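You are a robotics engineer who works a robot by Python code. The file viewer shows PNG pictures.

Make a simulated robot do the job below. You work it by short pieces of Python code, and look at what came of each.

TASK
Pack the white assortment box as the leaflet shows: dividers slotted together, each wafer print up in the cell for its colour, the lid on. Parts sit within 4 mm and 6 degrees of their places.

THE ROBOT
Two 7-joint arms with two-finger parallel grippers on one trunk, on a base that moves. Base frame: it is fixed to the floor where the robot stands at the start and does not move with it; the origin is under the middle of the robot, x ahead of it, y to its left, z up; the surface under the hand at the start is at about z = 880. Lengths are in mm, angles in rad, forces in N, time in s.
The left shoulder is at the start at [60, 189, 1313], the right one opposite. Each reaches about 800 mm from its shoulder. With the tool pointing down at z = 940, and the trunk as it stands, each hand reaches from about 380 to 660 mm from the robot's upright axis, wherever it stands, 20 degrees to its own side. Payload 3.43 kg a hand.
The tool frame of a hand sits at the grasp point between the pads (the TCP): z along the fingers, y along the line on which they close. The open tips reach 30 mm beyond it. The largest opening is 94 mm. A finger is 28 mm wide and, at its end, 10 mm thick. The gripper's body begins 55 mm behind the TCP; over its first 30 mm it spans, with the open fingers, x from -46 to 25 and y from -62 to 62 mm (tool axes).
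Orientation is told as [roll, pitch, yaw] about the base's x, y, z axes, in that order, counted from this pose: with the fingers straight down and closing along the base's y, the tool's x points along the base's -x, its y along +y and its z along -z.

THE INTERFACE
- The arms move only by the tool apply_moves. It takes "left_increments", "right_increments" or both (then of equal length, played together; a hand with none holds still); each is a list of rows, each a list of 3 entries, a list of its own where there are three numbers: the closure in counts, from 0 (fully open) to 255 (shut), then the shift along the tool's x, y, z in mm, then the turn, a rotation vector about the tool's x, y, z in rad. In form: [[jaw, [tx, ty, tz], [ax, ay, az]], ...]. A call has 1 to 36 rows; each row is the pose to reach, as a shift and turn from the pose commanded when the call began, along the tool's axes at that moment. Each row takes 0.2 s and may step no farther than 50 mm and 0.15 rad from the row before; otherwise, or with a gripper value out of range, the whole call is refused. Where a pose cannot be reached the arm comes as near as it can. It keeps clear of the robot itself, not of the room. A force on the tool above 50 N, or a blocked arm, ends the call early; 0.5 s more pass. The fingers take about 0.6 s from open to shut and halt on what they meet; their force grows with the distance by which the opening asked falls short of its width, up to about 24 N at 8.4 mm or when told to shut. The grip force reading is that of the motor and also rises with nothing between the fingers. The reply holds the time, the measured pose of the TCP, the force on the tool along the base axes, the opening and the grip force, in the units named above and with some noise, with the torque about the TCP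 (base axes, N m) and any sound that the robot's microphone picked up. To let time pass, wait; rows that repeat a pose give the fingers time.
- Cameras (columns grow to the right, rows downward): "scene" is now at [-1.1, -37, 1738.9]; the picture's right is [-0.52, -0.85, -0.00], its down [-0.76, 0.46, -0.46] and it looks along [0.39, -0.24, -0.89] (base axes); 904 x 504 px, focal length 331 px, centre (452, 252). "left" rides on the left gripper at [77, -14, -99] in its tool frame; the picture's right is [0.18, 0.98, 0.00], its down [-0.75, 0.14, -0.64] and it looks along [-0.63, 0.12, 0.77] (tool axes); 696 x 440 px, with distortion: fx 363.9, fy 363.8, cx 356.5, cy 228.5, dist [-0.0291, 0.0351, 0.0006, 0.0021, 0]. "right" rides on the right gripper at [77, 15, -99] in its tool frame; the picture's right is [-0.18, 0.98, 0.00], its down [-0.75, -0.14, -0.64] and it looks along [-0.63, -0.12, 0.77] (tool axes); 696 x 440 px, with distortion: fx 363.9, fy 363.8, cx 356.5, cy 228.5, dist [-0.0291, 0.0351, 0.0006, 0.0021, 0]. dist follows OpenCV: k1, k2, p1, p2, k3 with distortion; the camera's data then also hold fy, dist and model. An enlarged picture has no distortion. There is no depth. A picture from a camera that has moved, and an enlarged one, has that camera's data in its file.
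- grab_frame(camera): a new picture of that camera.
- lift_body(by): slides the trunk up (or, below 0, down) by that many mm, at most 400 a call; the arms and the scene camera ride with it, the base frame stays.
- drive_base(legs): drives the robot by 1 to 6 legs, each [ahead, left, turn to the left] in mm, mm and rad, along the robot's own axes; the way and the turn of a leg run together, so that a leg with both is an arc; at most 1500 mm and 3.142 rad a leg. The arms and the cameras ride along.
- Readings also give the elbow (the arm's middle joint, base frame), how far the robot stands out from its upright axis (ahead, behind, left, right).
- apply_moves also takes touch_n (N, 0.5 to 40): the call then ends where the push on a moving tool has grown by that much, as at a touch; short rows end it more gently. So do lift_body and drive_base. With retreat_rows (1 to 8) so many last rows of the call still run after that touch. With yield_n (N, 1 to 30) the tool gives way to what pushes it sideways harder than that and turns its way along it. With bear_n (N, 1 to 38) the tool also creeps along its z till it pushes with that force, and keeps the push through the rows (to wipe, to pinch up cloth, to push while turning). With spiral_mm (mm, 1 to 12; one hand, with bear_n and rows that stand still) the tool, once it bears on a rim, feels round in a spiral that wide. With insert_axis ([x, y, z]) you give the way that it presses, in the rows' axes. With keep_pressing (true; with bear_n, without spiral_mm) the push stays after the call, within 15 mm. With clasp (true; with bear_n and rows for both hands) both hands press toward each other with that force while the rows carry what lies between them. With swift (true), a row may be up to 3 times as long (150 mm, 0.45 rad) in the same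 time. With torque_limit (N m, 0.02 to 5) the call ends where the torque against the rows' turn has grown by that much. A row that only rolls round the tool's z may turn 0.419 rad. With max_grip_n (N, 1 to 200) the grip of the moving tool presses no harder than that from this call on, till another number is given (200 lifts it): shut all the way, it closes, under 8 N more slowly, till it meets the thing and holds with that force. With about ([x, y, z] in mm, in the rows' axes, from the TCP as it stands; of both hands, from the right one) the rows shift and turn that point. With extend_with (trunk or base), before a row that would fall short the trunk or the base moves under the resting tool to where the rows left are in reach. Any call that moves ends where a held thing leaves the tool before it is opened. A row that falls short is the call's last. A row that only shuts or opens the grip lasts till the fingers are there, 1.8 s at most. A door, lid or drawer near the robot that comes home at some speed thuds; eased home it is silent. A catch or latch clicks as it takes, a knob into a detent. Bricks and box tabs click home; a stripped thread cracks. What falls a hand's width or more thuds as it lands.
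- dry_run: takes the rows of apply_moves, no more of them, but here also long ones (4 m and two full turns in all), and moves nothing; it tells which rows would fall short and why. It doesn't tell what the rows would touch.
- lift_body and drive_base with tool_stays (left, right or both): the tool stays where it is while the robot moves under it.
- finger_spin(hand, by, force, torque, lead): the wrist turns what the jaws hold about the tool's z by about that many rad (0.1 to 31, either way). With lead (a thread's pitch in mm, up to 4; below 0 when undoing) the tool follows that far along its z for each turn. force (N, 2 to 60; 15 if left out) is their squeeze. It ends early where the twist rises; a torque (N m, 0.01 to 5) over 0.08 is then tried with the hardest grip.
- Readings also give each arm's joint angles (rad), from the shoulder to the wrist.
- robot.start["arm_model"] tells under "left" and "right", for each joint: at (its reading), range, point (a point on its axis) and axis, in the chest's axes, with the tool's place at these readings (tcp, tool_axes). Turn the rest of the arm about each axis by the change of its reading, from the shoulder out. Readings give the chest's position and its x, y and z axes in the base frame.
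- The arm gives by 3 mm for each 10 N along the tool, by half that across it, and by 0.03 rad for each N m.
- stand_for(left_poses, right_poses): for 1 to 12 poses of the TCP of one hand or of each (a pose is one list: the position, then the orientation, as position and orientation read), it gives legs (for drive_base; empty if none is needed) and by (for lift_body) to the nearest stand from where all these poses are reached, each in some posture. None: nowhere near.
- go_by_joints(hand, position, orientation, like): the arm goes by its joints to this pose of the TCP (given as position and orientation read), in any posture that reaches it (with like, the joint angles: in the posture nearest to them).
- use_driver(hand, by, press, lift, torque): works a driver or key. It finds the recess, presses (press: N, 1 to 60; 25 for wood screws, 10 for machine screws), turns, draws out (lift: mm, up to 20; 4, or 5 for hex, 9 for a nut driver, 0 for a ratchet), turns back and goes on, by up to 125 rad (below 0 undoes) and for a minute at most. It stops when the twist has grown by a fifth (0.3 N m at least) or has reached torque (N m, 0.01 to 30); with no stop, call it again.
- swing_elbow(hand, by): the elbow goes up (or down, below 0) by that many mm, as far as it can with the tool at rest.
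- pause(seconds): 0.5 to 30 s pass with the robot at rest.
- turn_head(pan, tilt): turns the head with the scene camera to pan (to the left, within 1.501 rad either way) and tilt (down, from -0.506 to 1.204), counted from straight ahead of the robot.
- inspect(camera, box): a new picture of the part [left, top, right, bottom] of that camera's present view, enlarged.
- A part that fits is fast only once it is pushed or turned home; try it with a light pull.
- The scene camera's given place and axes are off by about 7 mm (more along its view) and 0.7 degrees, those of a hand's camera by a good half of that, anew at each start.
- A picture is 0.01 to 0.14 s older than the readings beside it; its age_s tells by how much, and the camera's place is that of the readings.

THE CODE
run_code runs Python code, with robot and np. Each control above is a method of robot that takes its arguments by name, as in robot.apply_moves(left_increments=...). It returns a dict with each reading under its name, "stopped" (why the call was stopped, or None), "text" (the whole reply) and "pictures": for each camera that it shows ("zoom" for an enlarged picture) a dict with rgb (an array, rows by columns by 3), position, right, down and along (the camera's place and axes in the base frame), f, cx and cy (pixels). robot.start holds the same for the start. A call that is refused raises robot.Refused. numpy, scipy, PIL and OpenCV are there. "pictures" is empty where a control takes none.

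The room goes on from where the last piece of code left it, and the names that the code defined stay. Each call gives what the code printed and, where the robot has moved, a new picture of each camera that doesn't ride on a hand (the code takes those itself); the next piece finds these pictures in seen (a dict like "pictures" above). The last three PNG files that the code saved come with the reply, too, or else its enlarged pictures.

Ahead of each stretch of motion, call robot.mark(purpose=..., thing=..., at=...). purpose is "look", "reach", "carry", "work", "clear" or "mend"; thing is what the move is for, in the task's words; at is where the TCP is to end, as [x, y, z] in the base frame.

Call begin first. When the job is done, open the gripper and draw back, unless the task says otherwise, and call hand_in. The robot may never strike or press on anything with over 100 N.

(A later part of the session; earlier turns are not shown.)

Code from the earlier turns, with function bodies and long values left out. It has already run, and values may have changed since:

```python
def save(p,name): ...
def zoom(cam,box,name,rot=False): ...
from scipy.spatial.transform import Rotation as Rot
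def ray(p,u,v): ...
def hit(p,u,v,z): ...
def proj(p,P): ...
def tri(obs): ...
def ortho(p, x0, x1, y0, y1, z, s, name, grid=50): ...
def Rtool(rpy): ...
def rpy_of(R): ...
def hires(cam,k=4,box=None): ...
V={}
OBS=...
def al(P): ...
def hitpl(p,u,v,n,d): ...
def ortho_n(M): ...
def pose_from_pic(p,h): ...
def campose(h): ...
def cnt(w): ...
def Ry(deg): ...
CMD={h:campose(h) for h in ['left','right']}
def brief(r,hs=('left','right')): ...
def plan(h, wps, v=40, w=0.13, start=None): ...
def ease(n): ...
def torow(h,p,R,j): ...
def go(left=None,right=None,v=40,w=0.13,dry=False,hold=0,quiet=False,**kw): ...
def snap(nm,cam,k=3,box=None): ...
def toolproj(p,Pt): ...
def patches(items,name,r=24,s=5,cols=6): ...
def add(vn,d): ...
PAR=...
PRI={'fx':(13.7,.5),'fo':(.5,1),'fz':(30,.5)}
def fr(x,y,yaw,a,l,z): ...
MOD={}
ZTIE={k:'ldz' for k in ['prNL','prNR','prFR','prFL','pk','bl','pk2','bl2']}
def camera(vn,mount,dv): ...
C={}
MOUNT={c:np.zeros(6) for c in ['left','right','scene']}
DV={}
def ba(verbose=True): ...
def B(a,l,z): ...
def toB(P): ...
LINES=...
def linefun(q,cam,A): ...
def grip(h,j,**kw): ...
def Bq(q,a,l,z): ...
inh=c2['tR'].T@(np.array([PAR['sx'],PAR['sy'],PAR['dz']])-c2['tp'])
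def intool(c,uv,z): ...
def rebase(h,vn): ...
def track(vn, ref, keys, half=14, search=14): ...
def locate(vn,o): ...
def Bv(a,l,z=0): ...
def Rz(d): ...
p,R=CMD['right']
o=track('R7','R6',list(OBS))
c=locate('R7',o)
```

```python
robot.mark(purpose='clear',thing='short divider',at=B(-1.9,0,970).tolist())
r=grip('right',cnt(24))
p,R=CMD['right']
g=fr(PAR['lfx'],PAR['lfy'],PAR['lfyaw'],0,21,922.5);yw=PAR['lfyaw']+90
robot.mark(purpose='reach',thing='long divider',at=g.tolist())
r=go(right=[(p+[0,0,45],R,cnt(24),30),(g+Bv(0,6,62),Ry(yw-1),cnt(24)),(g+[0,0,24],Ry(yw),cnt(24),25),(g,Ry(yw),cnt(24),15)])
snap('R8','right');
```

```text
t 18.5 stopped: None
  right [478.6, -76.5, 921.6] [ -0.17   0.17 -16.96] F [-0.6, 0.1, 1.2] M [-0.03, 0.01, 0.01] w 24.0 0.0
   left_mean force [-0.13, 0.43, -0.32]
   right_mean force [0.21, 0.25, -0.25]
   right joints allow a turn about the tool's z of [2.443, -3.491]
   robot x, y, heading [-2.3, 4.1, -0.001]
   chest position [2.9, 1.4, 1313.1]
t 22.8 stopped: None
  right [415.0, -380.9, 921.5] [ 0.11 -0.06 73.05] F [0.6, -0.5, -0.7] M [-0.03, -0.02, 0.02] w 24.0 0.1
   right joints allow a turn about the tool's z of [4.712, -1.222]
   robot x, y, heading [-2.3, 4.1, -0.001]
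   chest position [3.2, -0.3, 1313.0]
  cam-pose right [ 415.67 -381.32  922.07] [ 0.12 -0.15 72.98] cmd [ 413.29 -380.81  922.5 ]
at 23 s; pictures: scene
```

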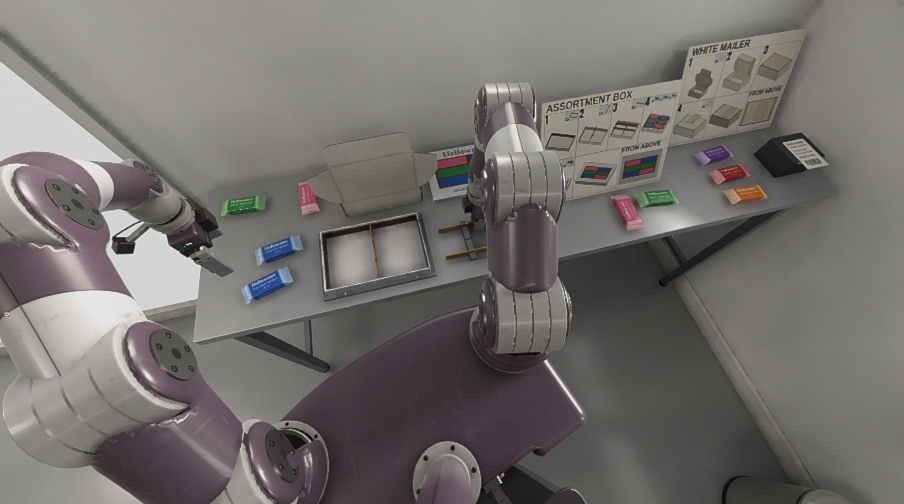

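View /workdir/runs/start0/R8.png

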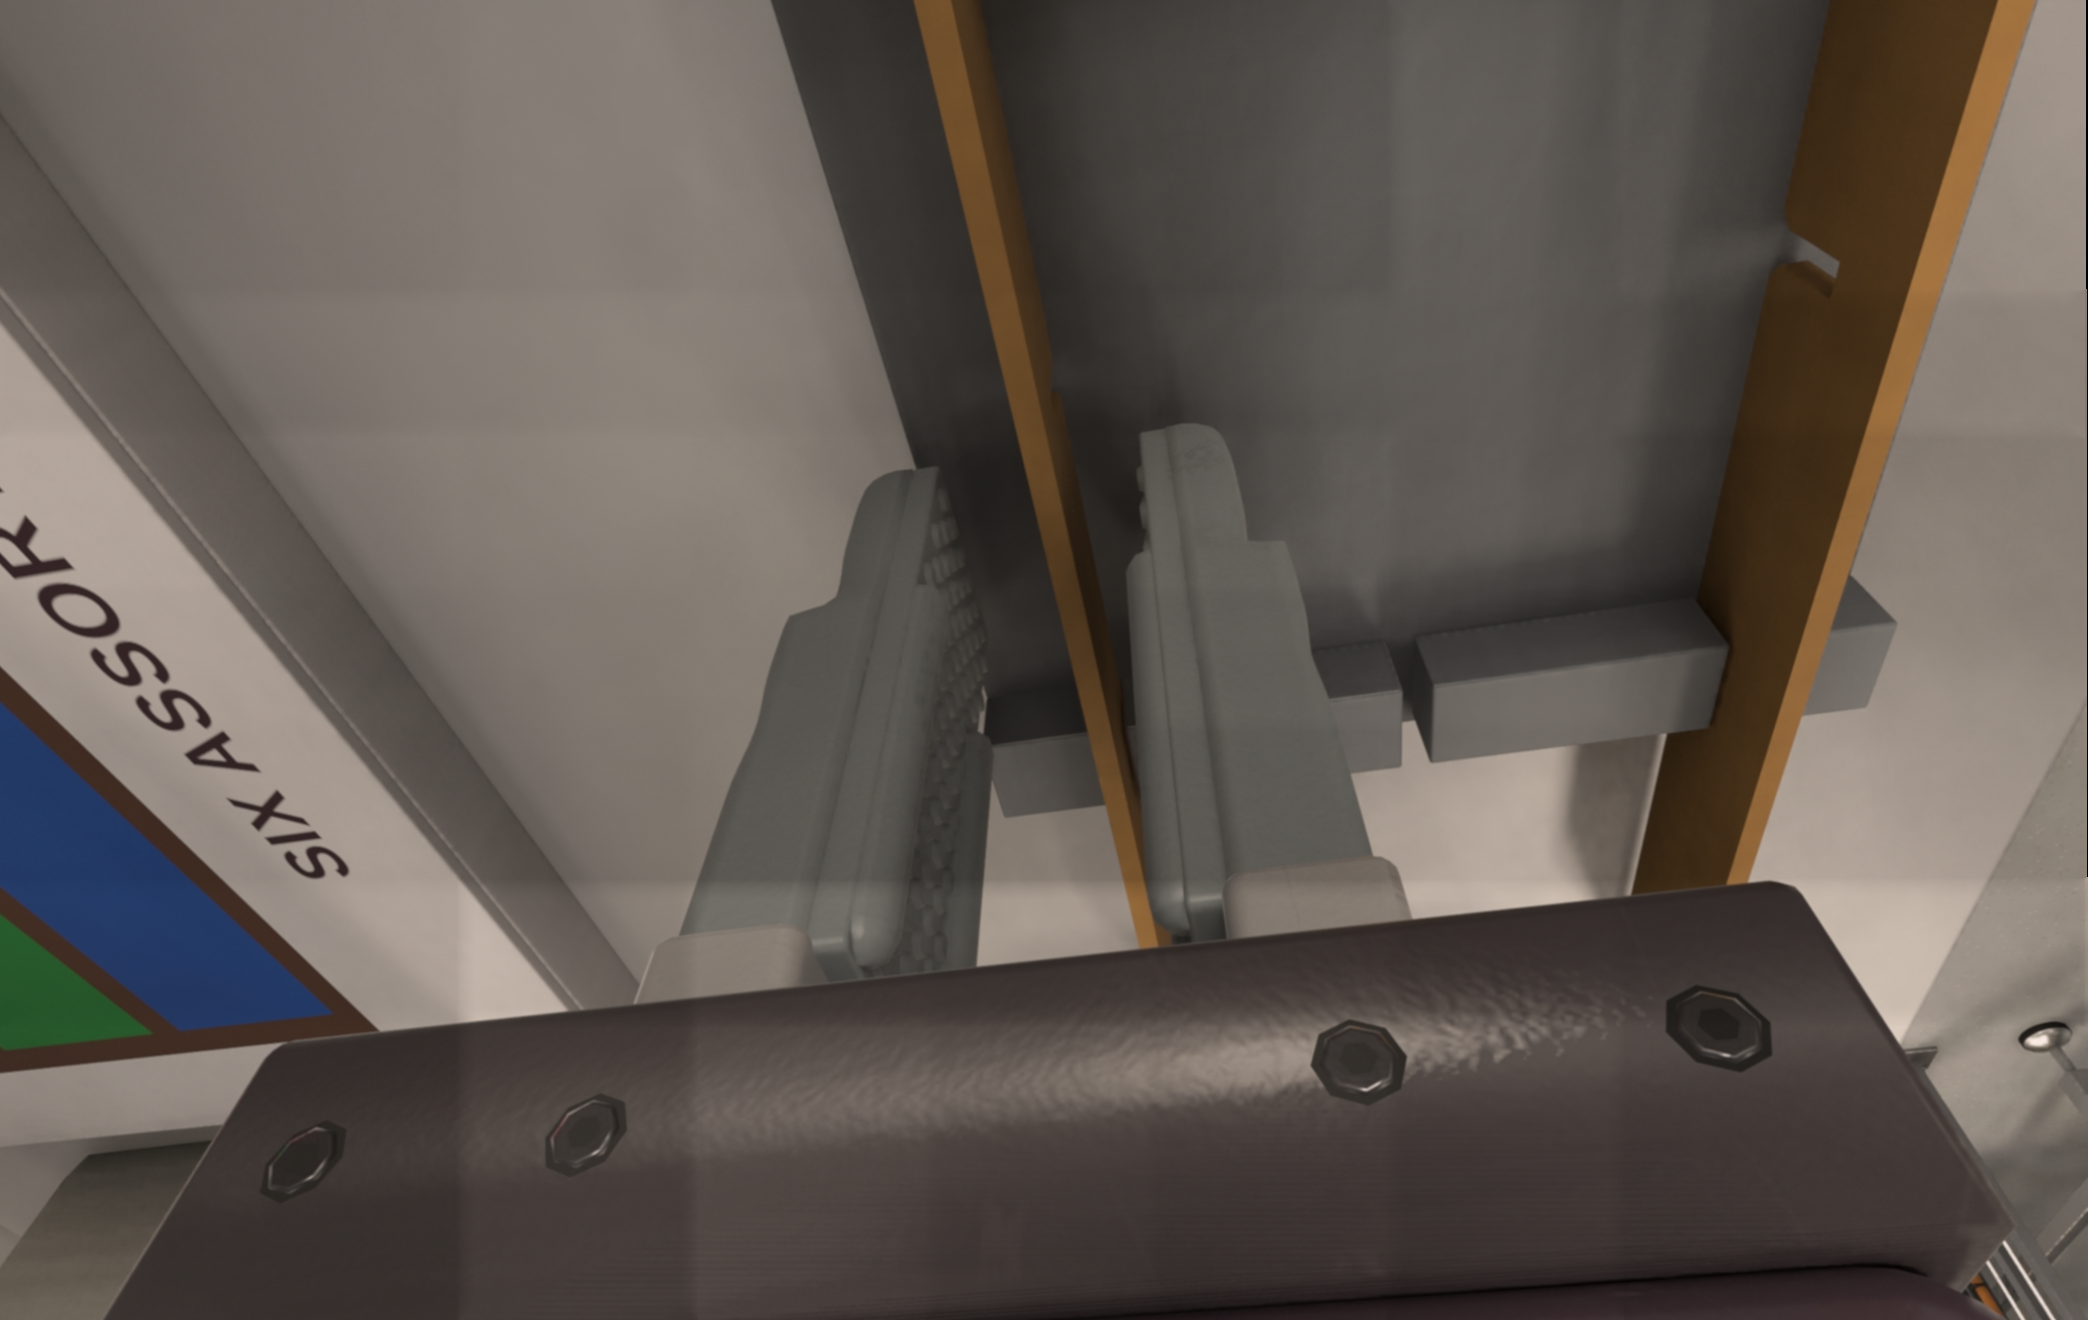

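```python
add('R8',{'rk4':(1897,623),'rk5':(1868,706),'bl3':(335,1013),'bl4':(178,1031),'rk6':(1004,817),'gr1':(155,1033)})
add('R1',{'bl4':(351,727),'rk6':(877,559),'gr1':(335,729)})
ZTIE.update(bl3='ldz',bl4='ldz',gr1='ldz')
LINES+=[('R8','lfLt','lfRt',[(932.5,2),(1148.5,944)]),('R8','lnLt','lnRt',[(2016,2),(1738,880)])]
ba(False)
c=C['R8'];inh=c['tR'].T@(np.array([PAR['lfx'],PAR['lfy'],PAR['dz']])-c['tp']);print('inh',inh,c['tp'],np.degrees(rpy_of(c['tR'])),DV['R8'])
print({k:round(v,2) for k,v in PAR.items()})
# notch check
it=[]
for d,vn,a in [('lf','R8',-1.5),('ln','R8',1.5),('lf','R2',-1.5),('lf','R0',-1.5),('ln','R0',-1.5)]:
    for l in (-4,4): it.append((d+str(l),vn,tuple(proj(C[vn],fr(PAR[d+'x'],PAR[d+'y'],PAR[d+'yaw'],a,l,PAR['dz']-PAR['dh'])))))
patches(it,'p.png',r=30,s=4,cols=6)
```

```text
chi2 109.1 dof 305
out [(('sS1', 'R1'), [0.0, 2.6])]
inh [20.56129785  2.04966746 12.13888003] [ 415.185135   -381.72137015  921.72426225] [ 0.04093512 -0.11616976 73.02156879] [-0.14782073 -0.61122202 -0.06157257 -0.00016962 -0.00133023  0.00006665]
{'bx': np.float64(478.68), 'by': np.float64(-77.79), 'byaw': np.float64(-16.81), 'bA': np.float64(142.47), 'bB': np.float64(93.76), 'bz': np.float64(916.13), 'sx': np.float64(364.15), 'sy': np.float64(-387.83), 'syaw': np.float64(-16.76), 'lfx': np.float64(407.22), 'lfy': np.float64(-400.76), 'lfyaw': np.float64(-16.79), 'lnx': np.float64(321.18), 'lny': np.float64(-374.62), 'lnyaw': np.float64(-16.87), 'dz': np.float64(909.55), 'dh': np.float64(24.74), 'sL': np.float64(90.16), 'lL': np.float64(138.54), 'sS': np.float64(29.25), 'fx': np.float64(13.62), 'fo': np.float64(0.92), 'fz': np.float64(29.72), 'ldx': np.float64(600.58), 'ldy': np.float64(-478.85), 'ldyaw': np.float64(-17.35), 'ldz': np.float64(899.82), 'ldA': np.float64(146.05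), 'ldB': np.float64(98.29), 'sC': np.float64(3.99), 'iA': np.float64(135.49), 'iB': np.float64(86.94), 'bf': np.float64(884.65), 'bS': np.float64(29.47), 'bW': np.float64(2.11), 'wl': np.float64(2.81)}
at 23 s; pictures: p.png
```

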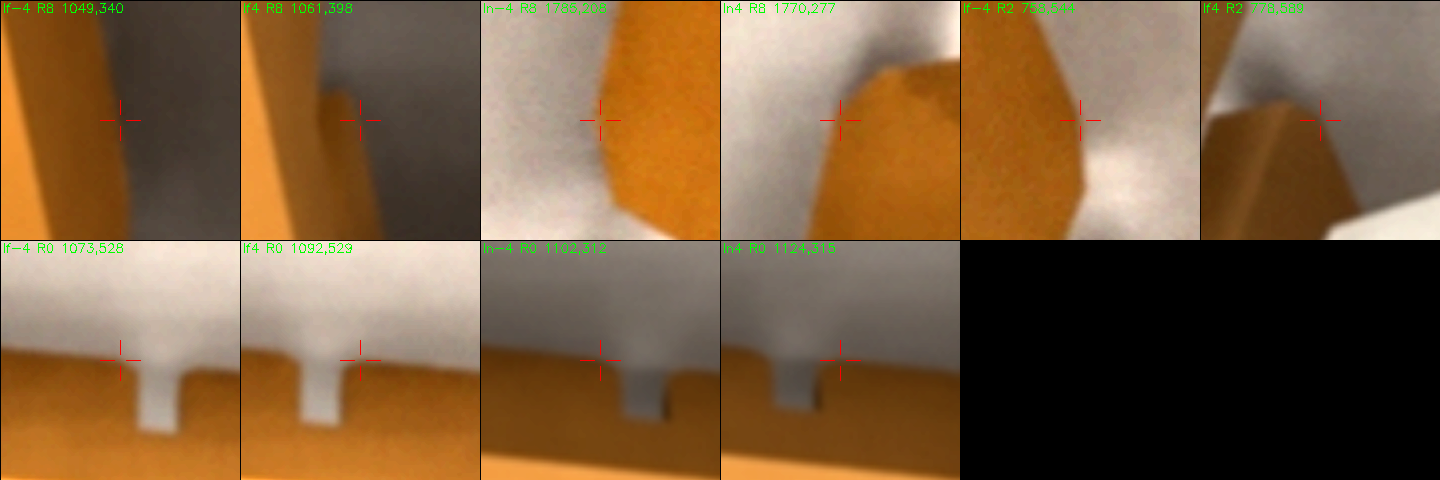

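```python
p,R=CMD['right']; p2=p+R@[0,1.7,0]
r=go(right=[(p2,R,220,2),(p2,R,255,2)],hold=1)
snap('R9','right');o=track('R9','R8',list(OBS));c=locate('R9',o)
inh=c['tR'].T@(np.array([PAR['lfx'],PAR['lfy'],PAR['dz']])-c['tp']);print('inh',inh)
```

```text
t 24.4 stopped: None
  right [412.9, -381.1, 921.8] [ 0.17 -0.11 73.34] F [1.5, -1.6, 0.6] M [-0.04, -0.03, -0.04] w 2.1 23.7
   right joints allow a turn about the tool's z of [4.712, -1.222]
   robot x, y, heading [-2.3, 4.1, -0.001]
   chest position [3.2, -0.4, 1313.0]
  cam-pose right [ 412.7  -379.26  921.98] [ 0.03 -0.14 73.33] cmd [ 411.67 -380.32  922.5 ]
R9 5 feat rms 0.25 d [ 0.17 -0.19 -0.66] [-0.01 -0.05  0.06]
  tcp [ 412.97 -380.38  921.24] box [  24.6  -308.66  921.24] rpy [ 0.05 -0.13 73.39]
inh [21.20550204 -0.32828426 11.64376135]
at 24 s; pictures: scene
```

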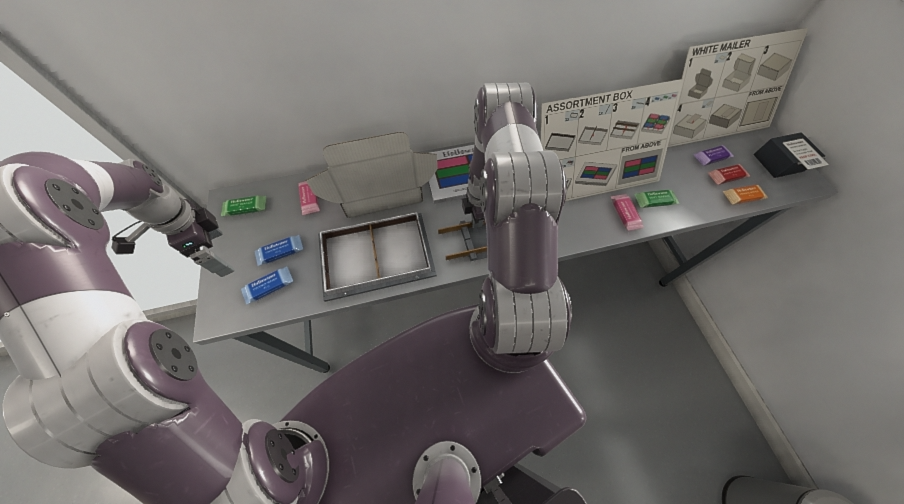

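```python
def dpose(a,l,zb,tilt,dyaw=0):
    R=Rot.from_rotvec(Bv(1,0)*np.radians(-tilt)).as_matrix()@Ry(PAR['byaw']+90+dyaw)
    return B(a,l,zb)-R@np.array([inh[0],0,inh[2]+PAR['dh']]),R
def ends(c):
    for x in (138.5,0,-138.5): print('   end',x,toB(c['tp']+c['tR']@[inh[0]+x,0,inh[2]+PAR['dh']]).round(2))
p,R=CMD['right']
robot.mark(purpose='carry',thing='long divider',at=dpose(29.5,0,884.6,0)[0].tolist())
r=go(right=[(p+[0,0,20],R,255,15),(p+[0,0,50],R,255,25),(*dpose(29.5,-12,940,1.5),255),(*dpose(29.5,-1.5,925,1.5),255,10)])
snap('R10','right');snap('L10','left',4,[200,150,420,330]);snap('S10','scene',5,[300,190,481,310]);
```

```text
t 28.5 stopped: None
  right [513.5, -68.0, 961.3] [-0.06  1.26 72.94] F [0.1, -0.3, -0.3] M [-0.01, -0.03, 0.02] w 2.1 23.9
   right joints allow a turn about the tool's z of [3.84, -1.92]
   robot x, y, heading [-2.3, 4.1, -0.001]
   chest position [3.0, 1.4, 1312.9]
  cam-pose right [513.4  -67.5  961.57] [-0.03  1.15 72.94] cmd [512.89 -66.55 960.82]
at 29 s; pictures: scene, L10.png, S10.png
```

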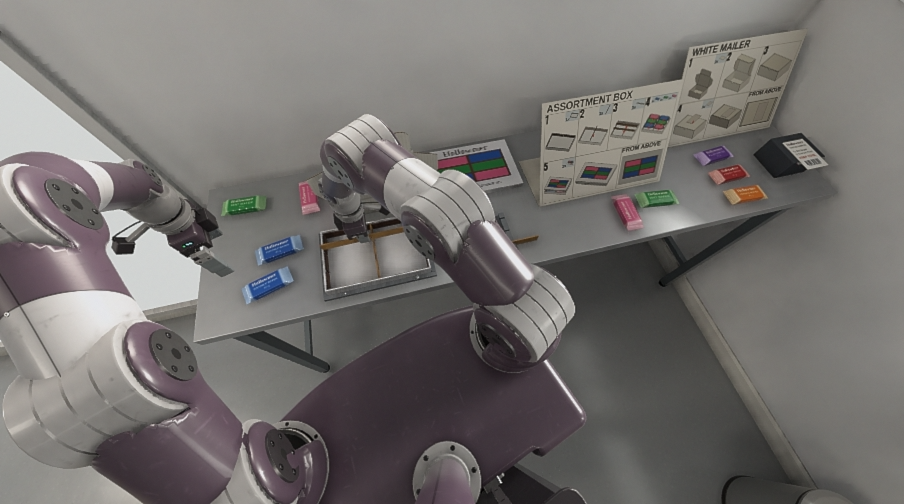

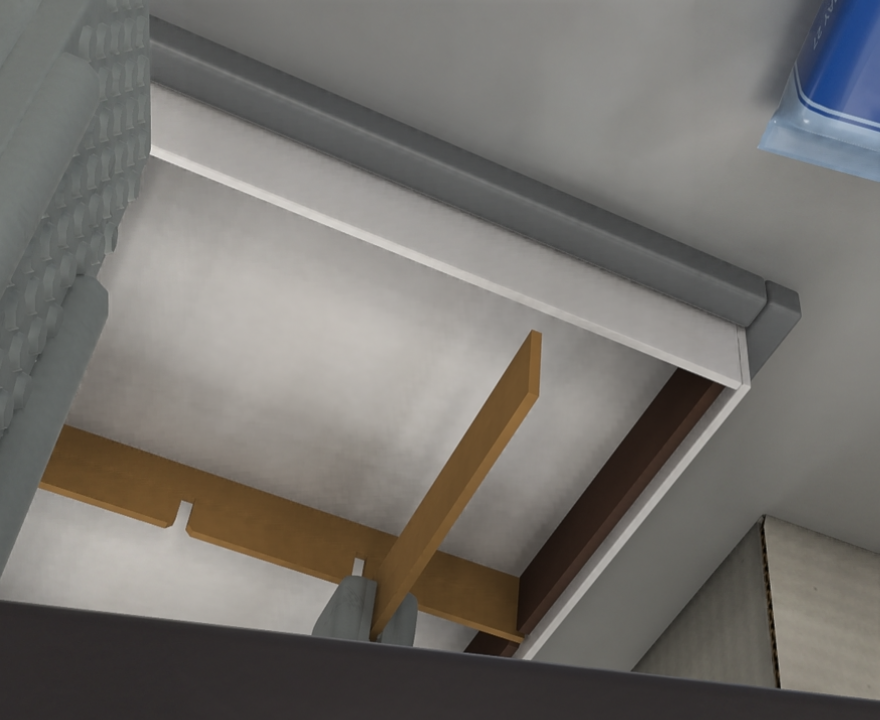

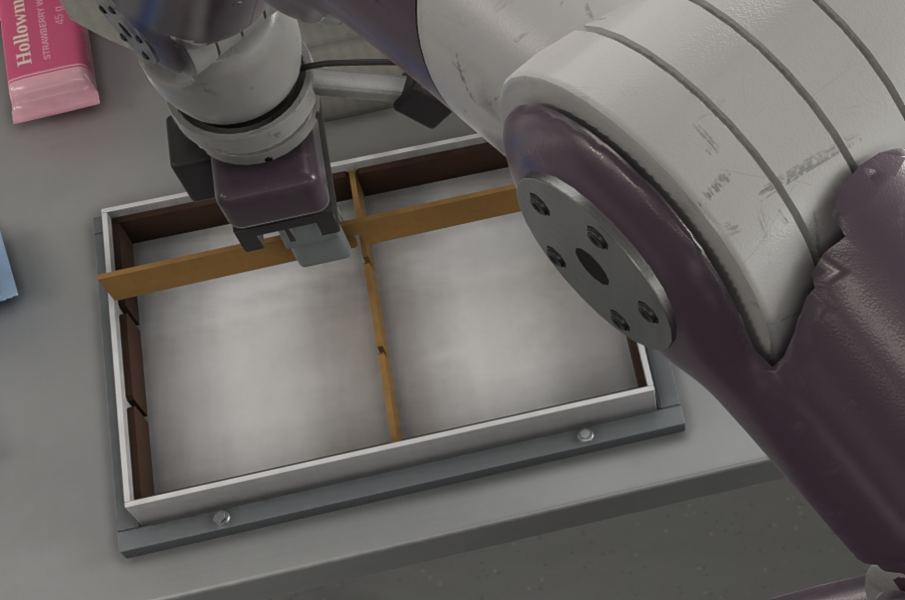

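View /workdir/runs/start0/R10.png

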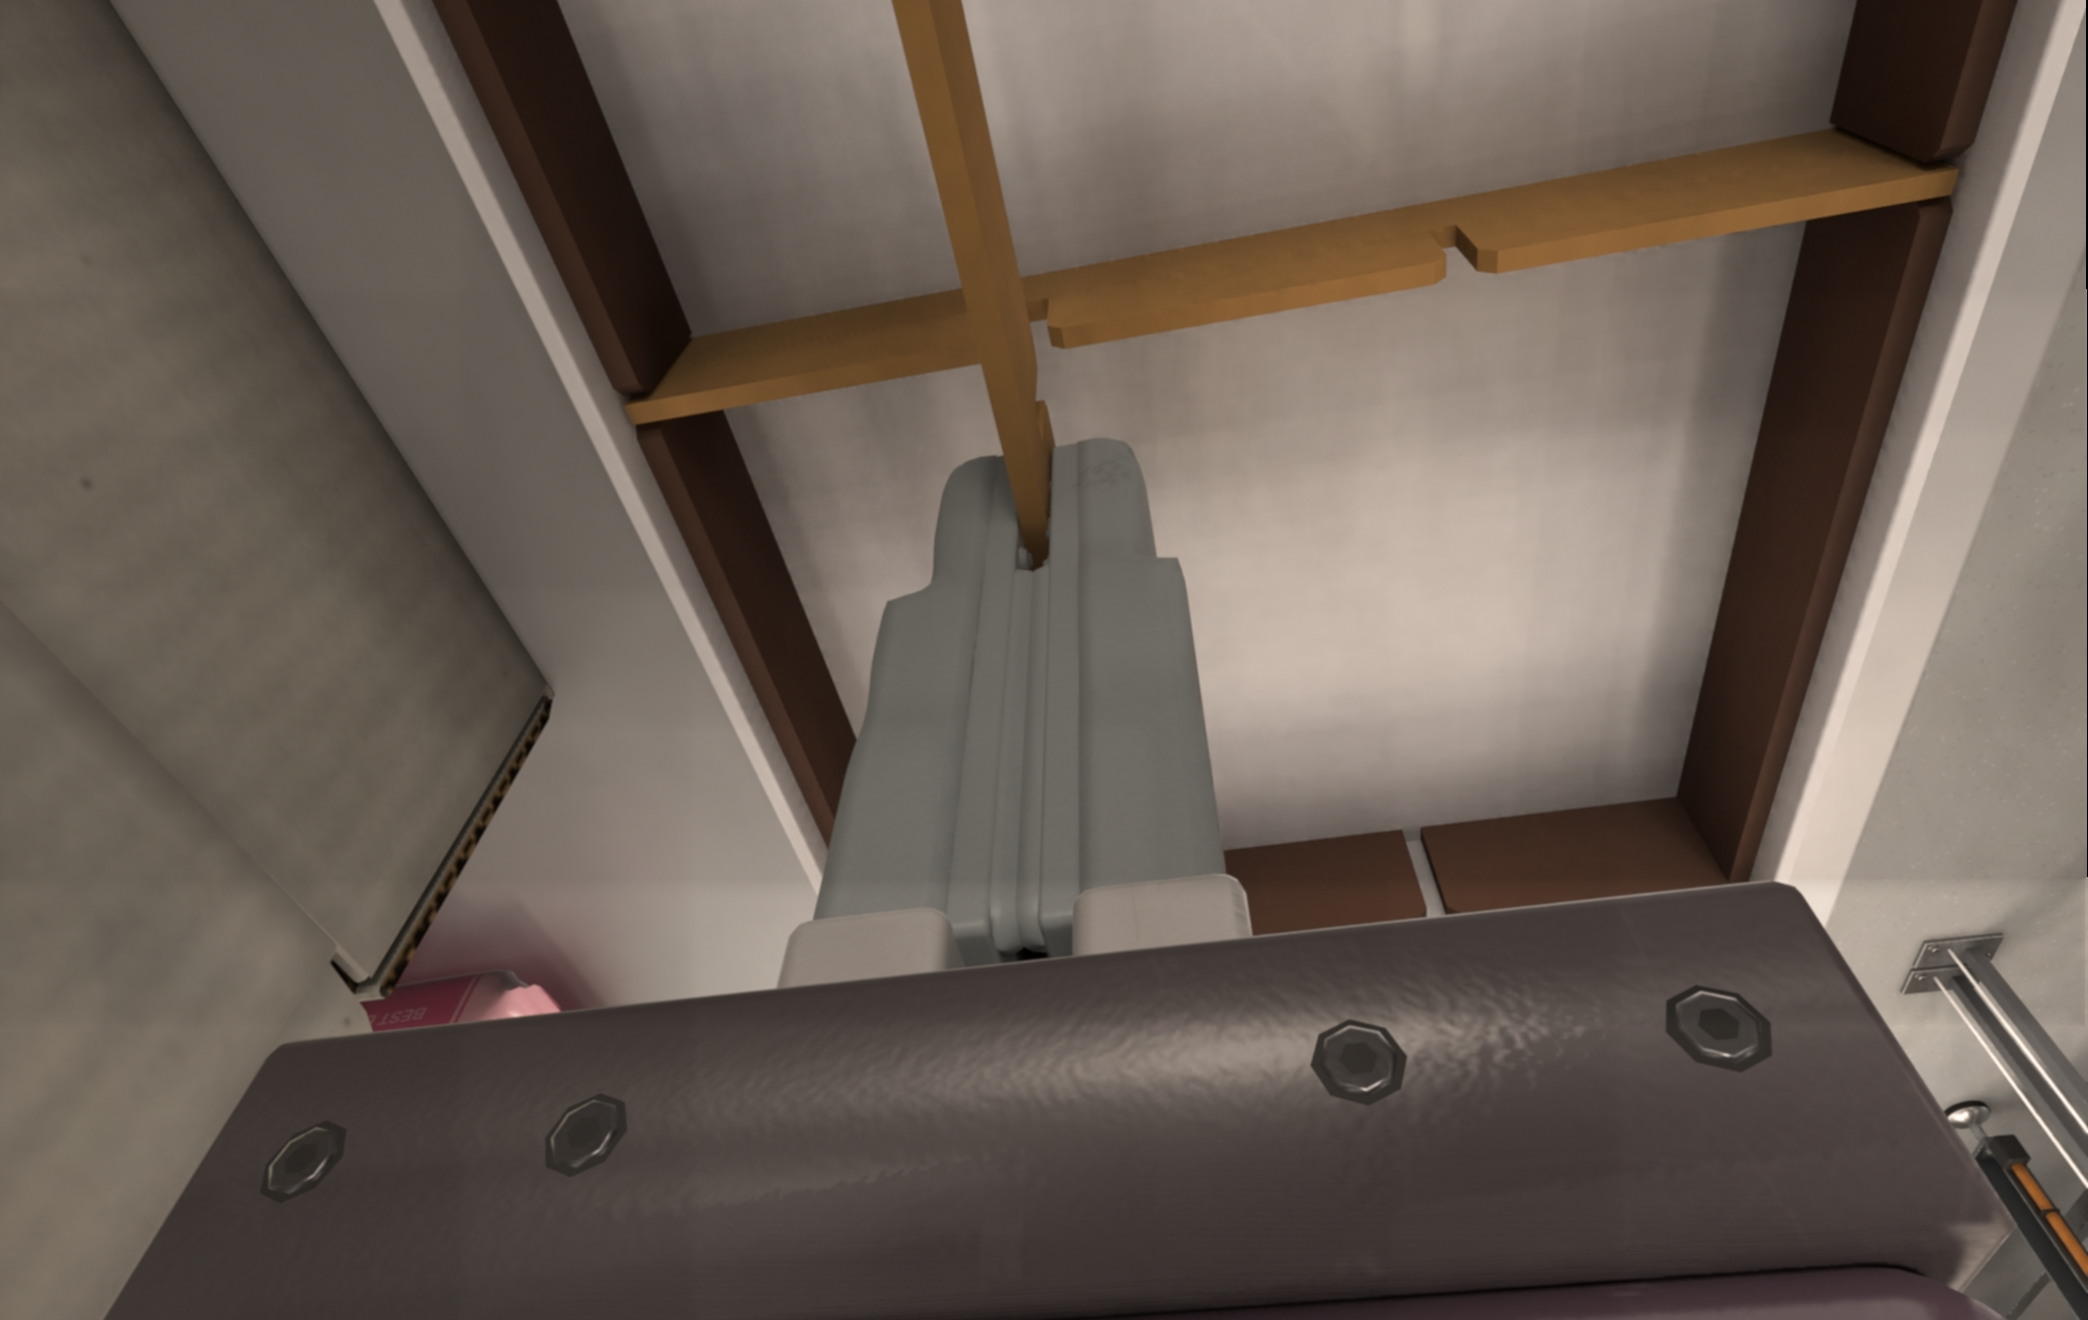

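```python
PAR.update(da=0,dl=0,dy=0,dzz=909.4)
def Dq(q,a,l): return Bq(q,q['da']+a,q['dl']+l+q['dy']*a/90,q['dzz'])
MOD['DN']=lambda q:Dq(q,-q['sL'],0);MOD['DF']=lambda q:Dq(q,q['sL'],0)
MOD['Dno']=lambda q:Dq(q,-q['sS']-q['sC'],1.5);MOD['Dni']=lambda q:Dq(q,-q['sS']+q['sC'],1.5);MOD['Dfi']=lambda q:Dq(q,q['sS']-q['sC'],1.5);MOD['Dfo']=lambda q:Dq(q,q['sS']+q['sC'],1.5)
PRI['dl']=(0,.5);PRI['dy']=(0,.4);PRI['da']=(0,.6)
add('R10',{'wRf':(692,333),'wRn':(1829,123),'qLnf':(1403,830),'qLnn':(1421,827),'cLn':(1677,797),'mNLb':(553,693),'DN':(1955,182),'DF':(631,414),'Dno':(1497,272),'Dni':(1437,283),'Dfi':(1065,348)})
add('L10',{'FL':(750,385),'bB4':(758,147),'mNLb':(766,515),'Dno':(165,527),'Dni':(190,536),'DF':(523,640)})
V['L10']['sig']=np.array([1.]*3+[.002]*3)
add('S10',track('S10','S3',list(OBS)))
it=[(k,v,uv) for k,o in OBS.items() for v,uv in o.items() if v in('R10','L10')]+[('h','L10',(537,331.5)),('h','L10',(533.5,394)),('h','S10',(117,300)),('h','S10',(98,276)),('h','R10',(911,2))]
patches(it,'p1.png',r=20,s=4,cols=8)
ba(False)
print({k:round(float(PAR[k]),2) for k in ['bx','by','byaw','bz','bf','da','dl','dy','dzz','sL','lL','bA','bB']},DV['R10'],MOUNT['right'])
c=locate('R9',o);inh=c['tR'].T@(np.array([PAR['lfx'],PAR['lfy'],PAR['dz']])-c['tp']);print(inh)
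ends(C['R10'])
X,e=tri([(C['L10'],532,330),(C['S10'],117,300)]);print(toB(X),e)
X,e=tri([(C['L10'],533.5,394),(C['S10'],98,276)]);print(toB(X),e)
```

```text
chi2 147.2 dof 350
out [(('sS1', 'R1'), [0.2, 3.2])]
{'bx': 478.91, 'by': -77.66, 'byaw': -16.84, 'bz': 915.99, 'bf': 884.42, 'da': 0.02, 'dl': -0.01, 'dy': -0.15, 'dzz': 909.75, 'sL': 90.07, 'lL': 138.56, 'bA': 142.63, 'bB': 93.84} [-0.65148764  0.11732129  0.26239782 -0.00019037  0.00008621  0.00235776] [ 0.12053535  1.76493558  3.34177894  0.00354742  0.00269097 -0.00448948]
R9 5 feat rms 0.25 d [ 0.25 -0.24 -0.71] [-0.01 -0.04  0.05]
  tcp [ 413.05 -380.42  921.19] box [  24.69 -308.86  921.19] rpy [ 0.05 -0.13 73.38]
[21.16516452 -0.3581066  11.76383822]
   end 138.5 [  29.33 -140.99  928.59]
   end 0 [ 29.53  -2.52 925.64]
   end -138.5 [ 29.73 135.95 922.7 ]
[ 29.28032671 136.6851222  920.82891661] [0.07, 0.07]
[ 30.50819239 138.08573641 946.73668019] [0.36, 0.36]
at 29 s; pictures: p1.png
```

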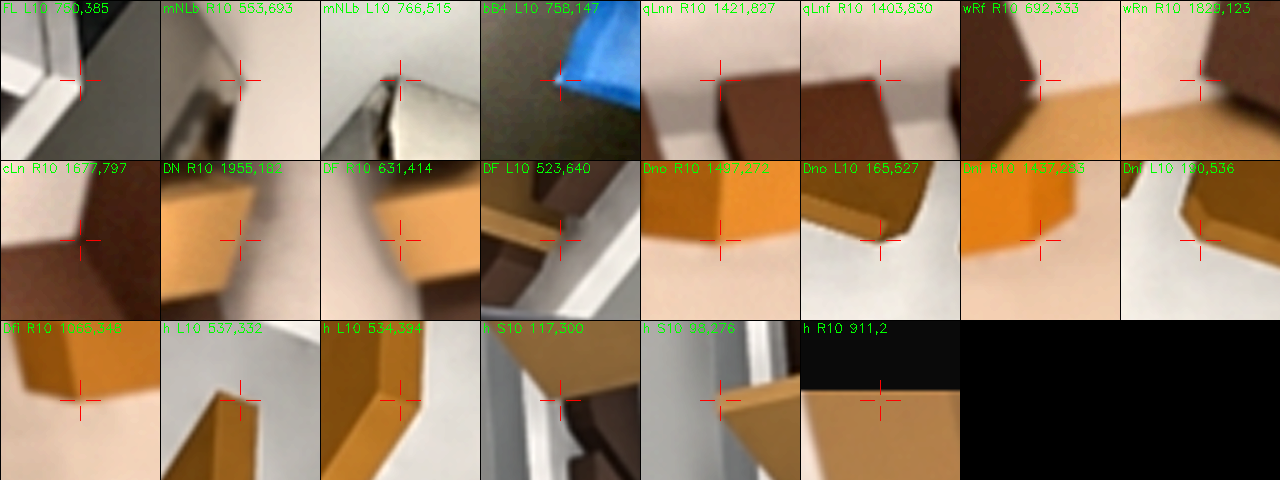

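```python
MOD['DnoR']=lambda q:Dq(q,-q['sS']-q['sC'],-1.5);MOD['DniR']=lambda q:Dq(q,-q['sS']+q['sC'],-1.5)
OBS['DnoR']={'L10':OBS['Dno'].pop('L10')};OBS['DniR']={'L10':OBS['Dni'].pop('L10')};OBS['Dni']['R10']=(1437,282)
ba(False)
print({k:round(float(PAR[k]),2) for k in ['bx','by','byaw','bz','bf','da','dl','dy','dzz','sL','lL','bA','bB','dh']},DV['R10'],MOUNT['right'])
c=locate('R9',o);inh=c['tR'].T@(np.array([PAR['lfx'],PAR['lfy'],PAR['dz']])-c['tp']);print(inh)
ends(C['R10'])
X,e=tri([(C['L10'],532,329.3),(C['S10'],117,300)]);print(toB(X),e)
X,e=tri([(C['L10'],533.5,393.5),(C['S10'],97.5,276.5)]);print(toB(X),e)
print(np.degrees(rpy_of(C['R10']['tR'])),np.degrees(rpy_of(CMD['right'][1])))
```

```text
chi2 136.2 dof 350
out [(('sS1', 'R1'), [0.1, 3.2])]
{'bx': 478.85, 'by': -77.68, 'byaw': -16.84, 'bz': 915.98, 'bf': 884.48, 'da': -0.01, 'dl': 0.1, 'dy': -0.22, 'dzz': 909.38, 'sL': 90.13, 'lL': 138.58, 'bA': 142.51, 'bB': 93.78, 'dh': 24.73} [-0.69814359  0.12705904  0.09892515  0.00002134  0.00023363  0.00215854] [ 0.08709939  1.74708791  3.40667117  0.00347885  0.00264386 -0.00449647]
R9 5 feat rms 0.25 d [ 0.24 -0.23 -0.68] [-0.01 -0.05  0.05]
  tcp [ 413.04 -380.41  921.22] box [  24.73 -308.81  921.22] rpy [ 0.05 -0.13 73.39]
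[21.13163544 -0.35784369 11.81696261]
   end 138.5 [  29.29 -140.91  928.36]
   end 0 [ 29.52  -2.44 925.44]
   end -138.5 [ 29.75 136.02 922.51]
[ 29.00942806 136.49738918 921.11238882] [0.11, 0.11]
[ 30.10113968 138.12137002 947.19966662] [0.19, 0.19]
[-0.03182258  1.20974913 73.06229304] [ 0.          1.5        73.19075552]
at 29 s; pictures: none, as the robot has not moved
```

```python
robot.mark(purpose='work',thing='long divider',at=dpose(29.5,0,884.6,0)[0].tolist())
r=go(right=[(*dpose(29.5,-0.8,918.5,1.5),255,3),(*dpose(29.5,1.2,916,1.4),255,2),(*dpose(29.5,1.1,912,0.2),255,1.5),(*dpose(29.5,0.7,905,0.1),255,1.8),(*dpose(29.5,0.7,889,0.1),255,4),(*dpose(29.5,0.7,882,0.1),255,2)],touch_n=9)
snap('R11','right');zoom('scene',[300,190,481,310],'s.png');zoom('left',[200,150,420,330],'z1.png')
save(robot.grab_frame(camera='right')['pictures']['right'],'r.png')
c=locate('R11',track('R11','R10',list(OBS)));ends(c)
```

```text
t 32.5 stopped: None
  right [515.5, -65.4, 920.6] [-0.11  0.06 72.99] F [-1.2, -2.8, 4.4] M [-0.1, 0.04, -0.03] w 2.1 24.0
   right joints allow a turn about the tool's z of [4.014, -1.92]
   robot x, y, heading [-2.3, 4.1, -0.001]
   chest position [2.8, 0.6, 1313.3]
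  cam-pose right [513.19 -64.45 919.86] [-0.24 -0.08 73.1 ] cmd [513.43 -65.28 918.51]
R11 4 feat rms 1.51 d [-0.79 -1.32  0.48] [ 0.04 -0.06  0.05]
  tcp [513.55 -66.25 920.72] box [ 29.9   21.   920.72] rpy [-0.22 -0.06 73.1 ]
   end 138.5 [  29.87 -138.59  883.99]
   end 0 [ 30.02  -0.09 884.14]
   end -138.5 [ 30.17 138.41 884.3 ]
at 33 s; pictures: scene, s.png, z1.png, r.png
```

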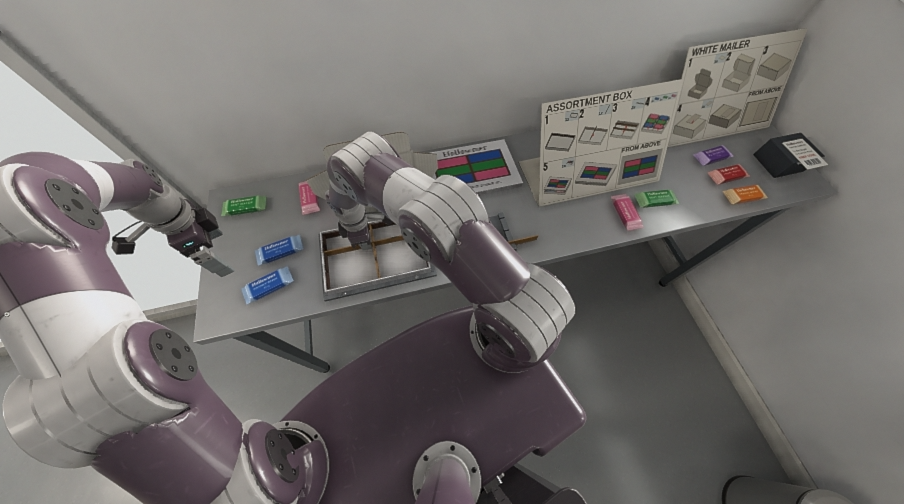

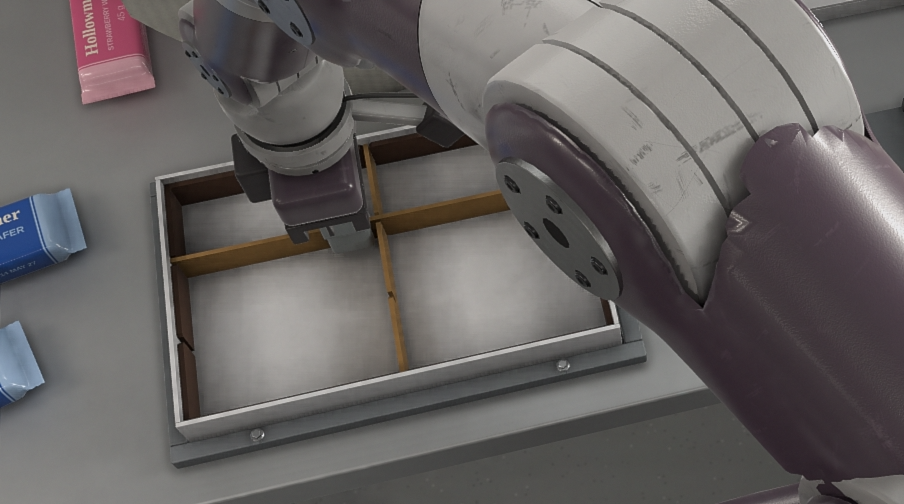

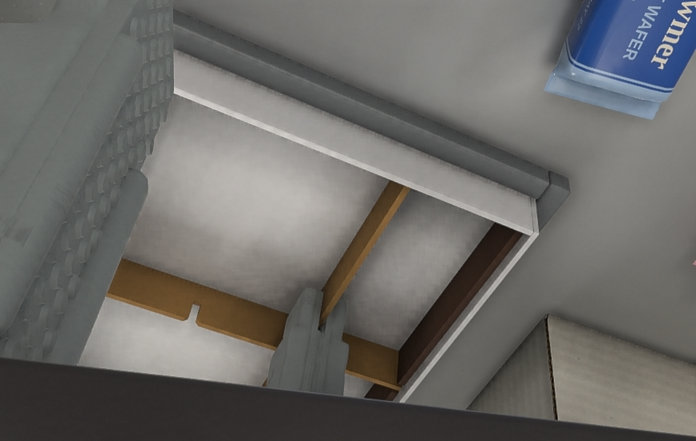

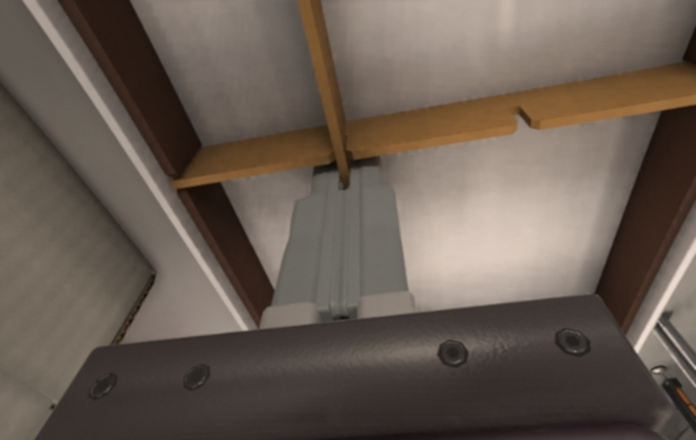

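```python
robot.mark(purpose='clear',thing='long divider',at=(CMD['right'][0]+[0,0,45]).tolist())
r=grip('right',cnt(20))
p,R=CMD['right']
g=fr(PAR['lnx'],PAR['lny'],PAR['lnyaw'],-1.6,21,923);yw=PAR['lnyaw']+90
wr=[(p+[0,0,48],R,cnt(20),30),(g+Bv(0,8,58),Ry(yw),cnt(20)),(g+[0,0,24],Ry(yw),cnt(20),25),(g,Ry(yw),cnt(20),15)]
d=go(right=wr,dry=True)
if 'every' in d['text']:
    robot.mark(purpose='reach',thing='long divider',at=g.tolist())
    r=go(right=wr)
    snap('R12','right');
    o=track('R12','R2',[k for k in OBS if k[0]!='s']);print(o);c=locate('R12',o)
    inh=c['tR'].T@(np.array([PAR['lnx'],PAR['lny'],PAR['dz']])-c['tp']);print(inh)
```

```text
t 34.0 stopped: None
  right [515.6, -65.2, 920.8] [ 0.    0.06 72.94] F [-1.1, -0.2, 0.6] M [-0.02, -0.01, 0.01] w 20.6 0.2
   left_mean force [0.18, -0.06, -0.29]
   right_mean force [-0.06, -0.48, 0.13]
   right joints allow a turn about the tool's z of [4.014, -1.92]
   robot x, y, heading [-2.3, 4.1, -0.001]
   chest position [3.2, 1.2, 1312.1]
17 rows: every row is in reach
t 38.4 stopped: None
  right [325.7, -353.9, 920.8] [-0.06 -0.17 73.11] F [0.2, 0.5, 0.3] M [0.01, 0.02, -0.02] w 20.6 0.1
   right joints allow a turn about the tool's z of [6.283, -1.047]
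   robot x, y, heading [-2.3, 4.1, -0.001]
   chest position [2.1, -2.0, 1312.1]
  cam-pose right [ 325.15 -352.99  919.9 ] [-0.08 -0.28 73.16] cmd [ 325.78 -354.    923.  ]
{}
numpy/_core/fromnumeric.py:3860: RuntimeWarning: Mean of empty slice.
  return _methods._mean(a, axis=axis, dtype=dtype,
numpy/_core/_methods.py:144: RuntimeWarning: invalid value encountered in scalar divide
  ret = ret.dtype.type(ret / rcount)
R12 0 feat rms nan d [0. 0. 0.] [0. 0. 0.]
  tcp [ 325.42 -353.44  920.35] box [ -66.94 -308.38  920.35] rpy [-0.07 -0.23 73.13]
[21.47644501 -2.0873259  10.91784551]
at 38 s; pictures: scene
```

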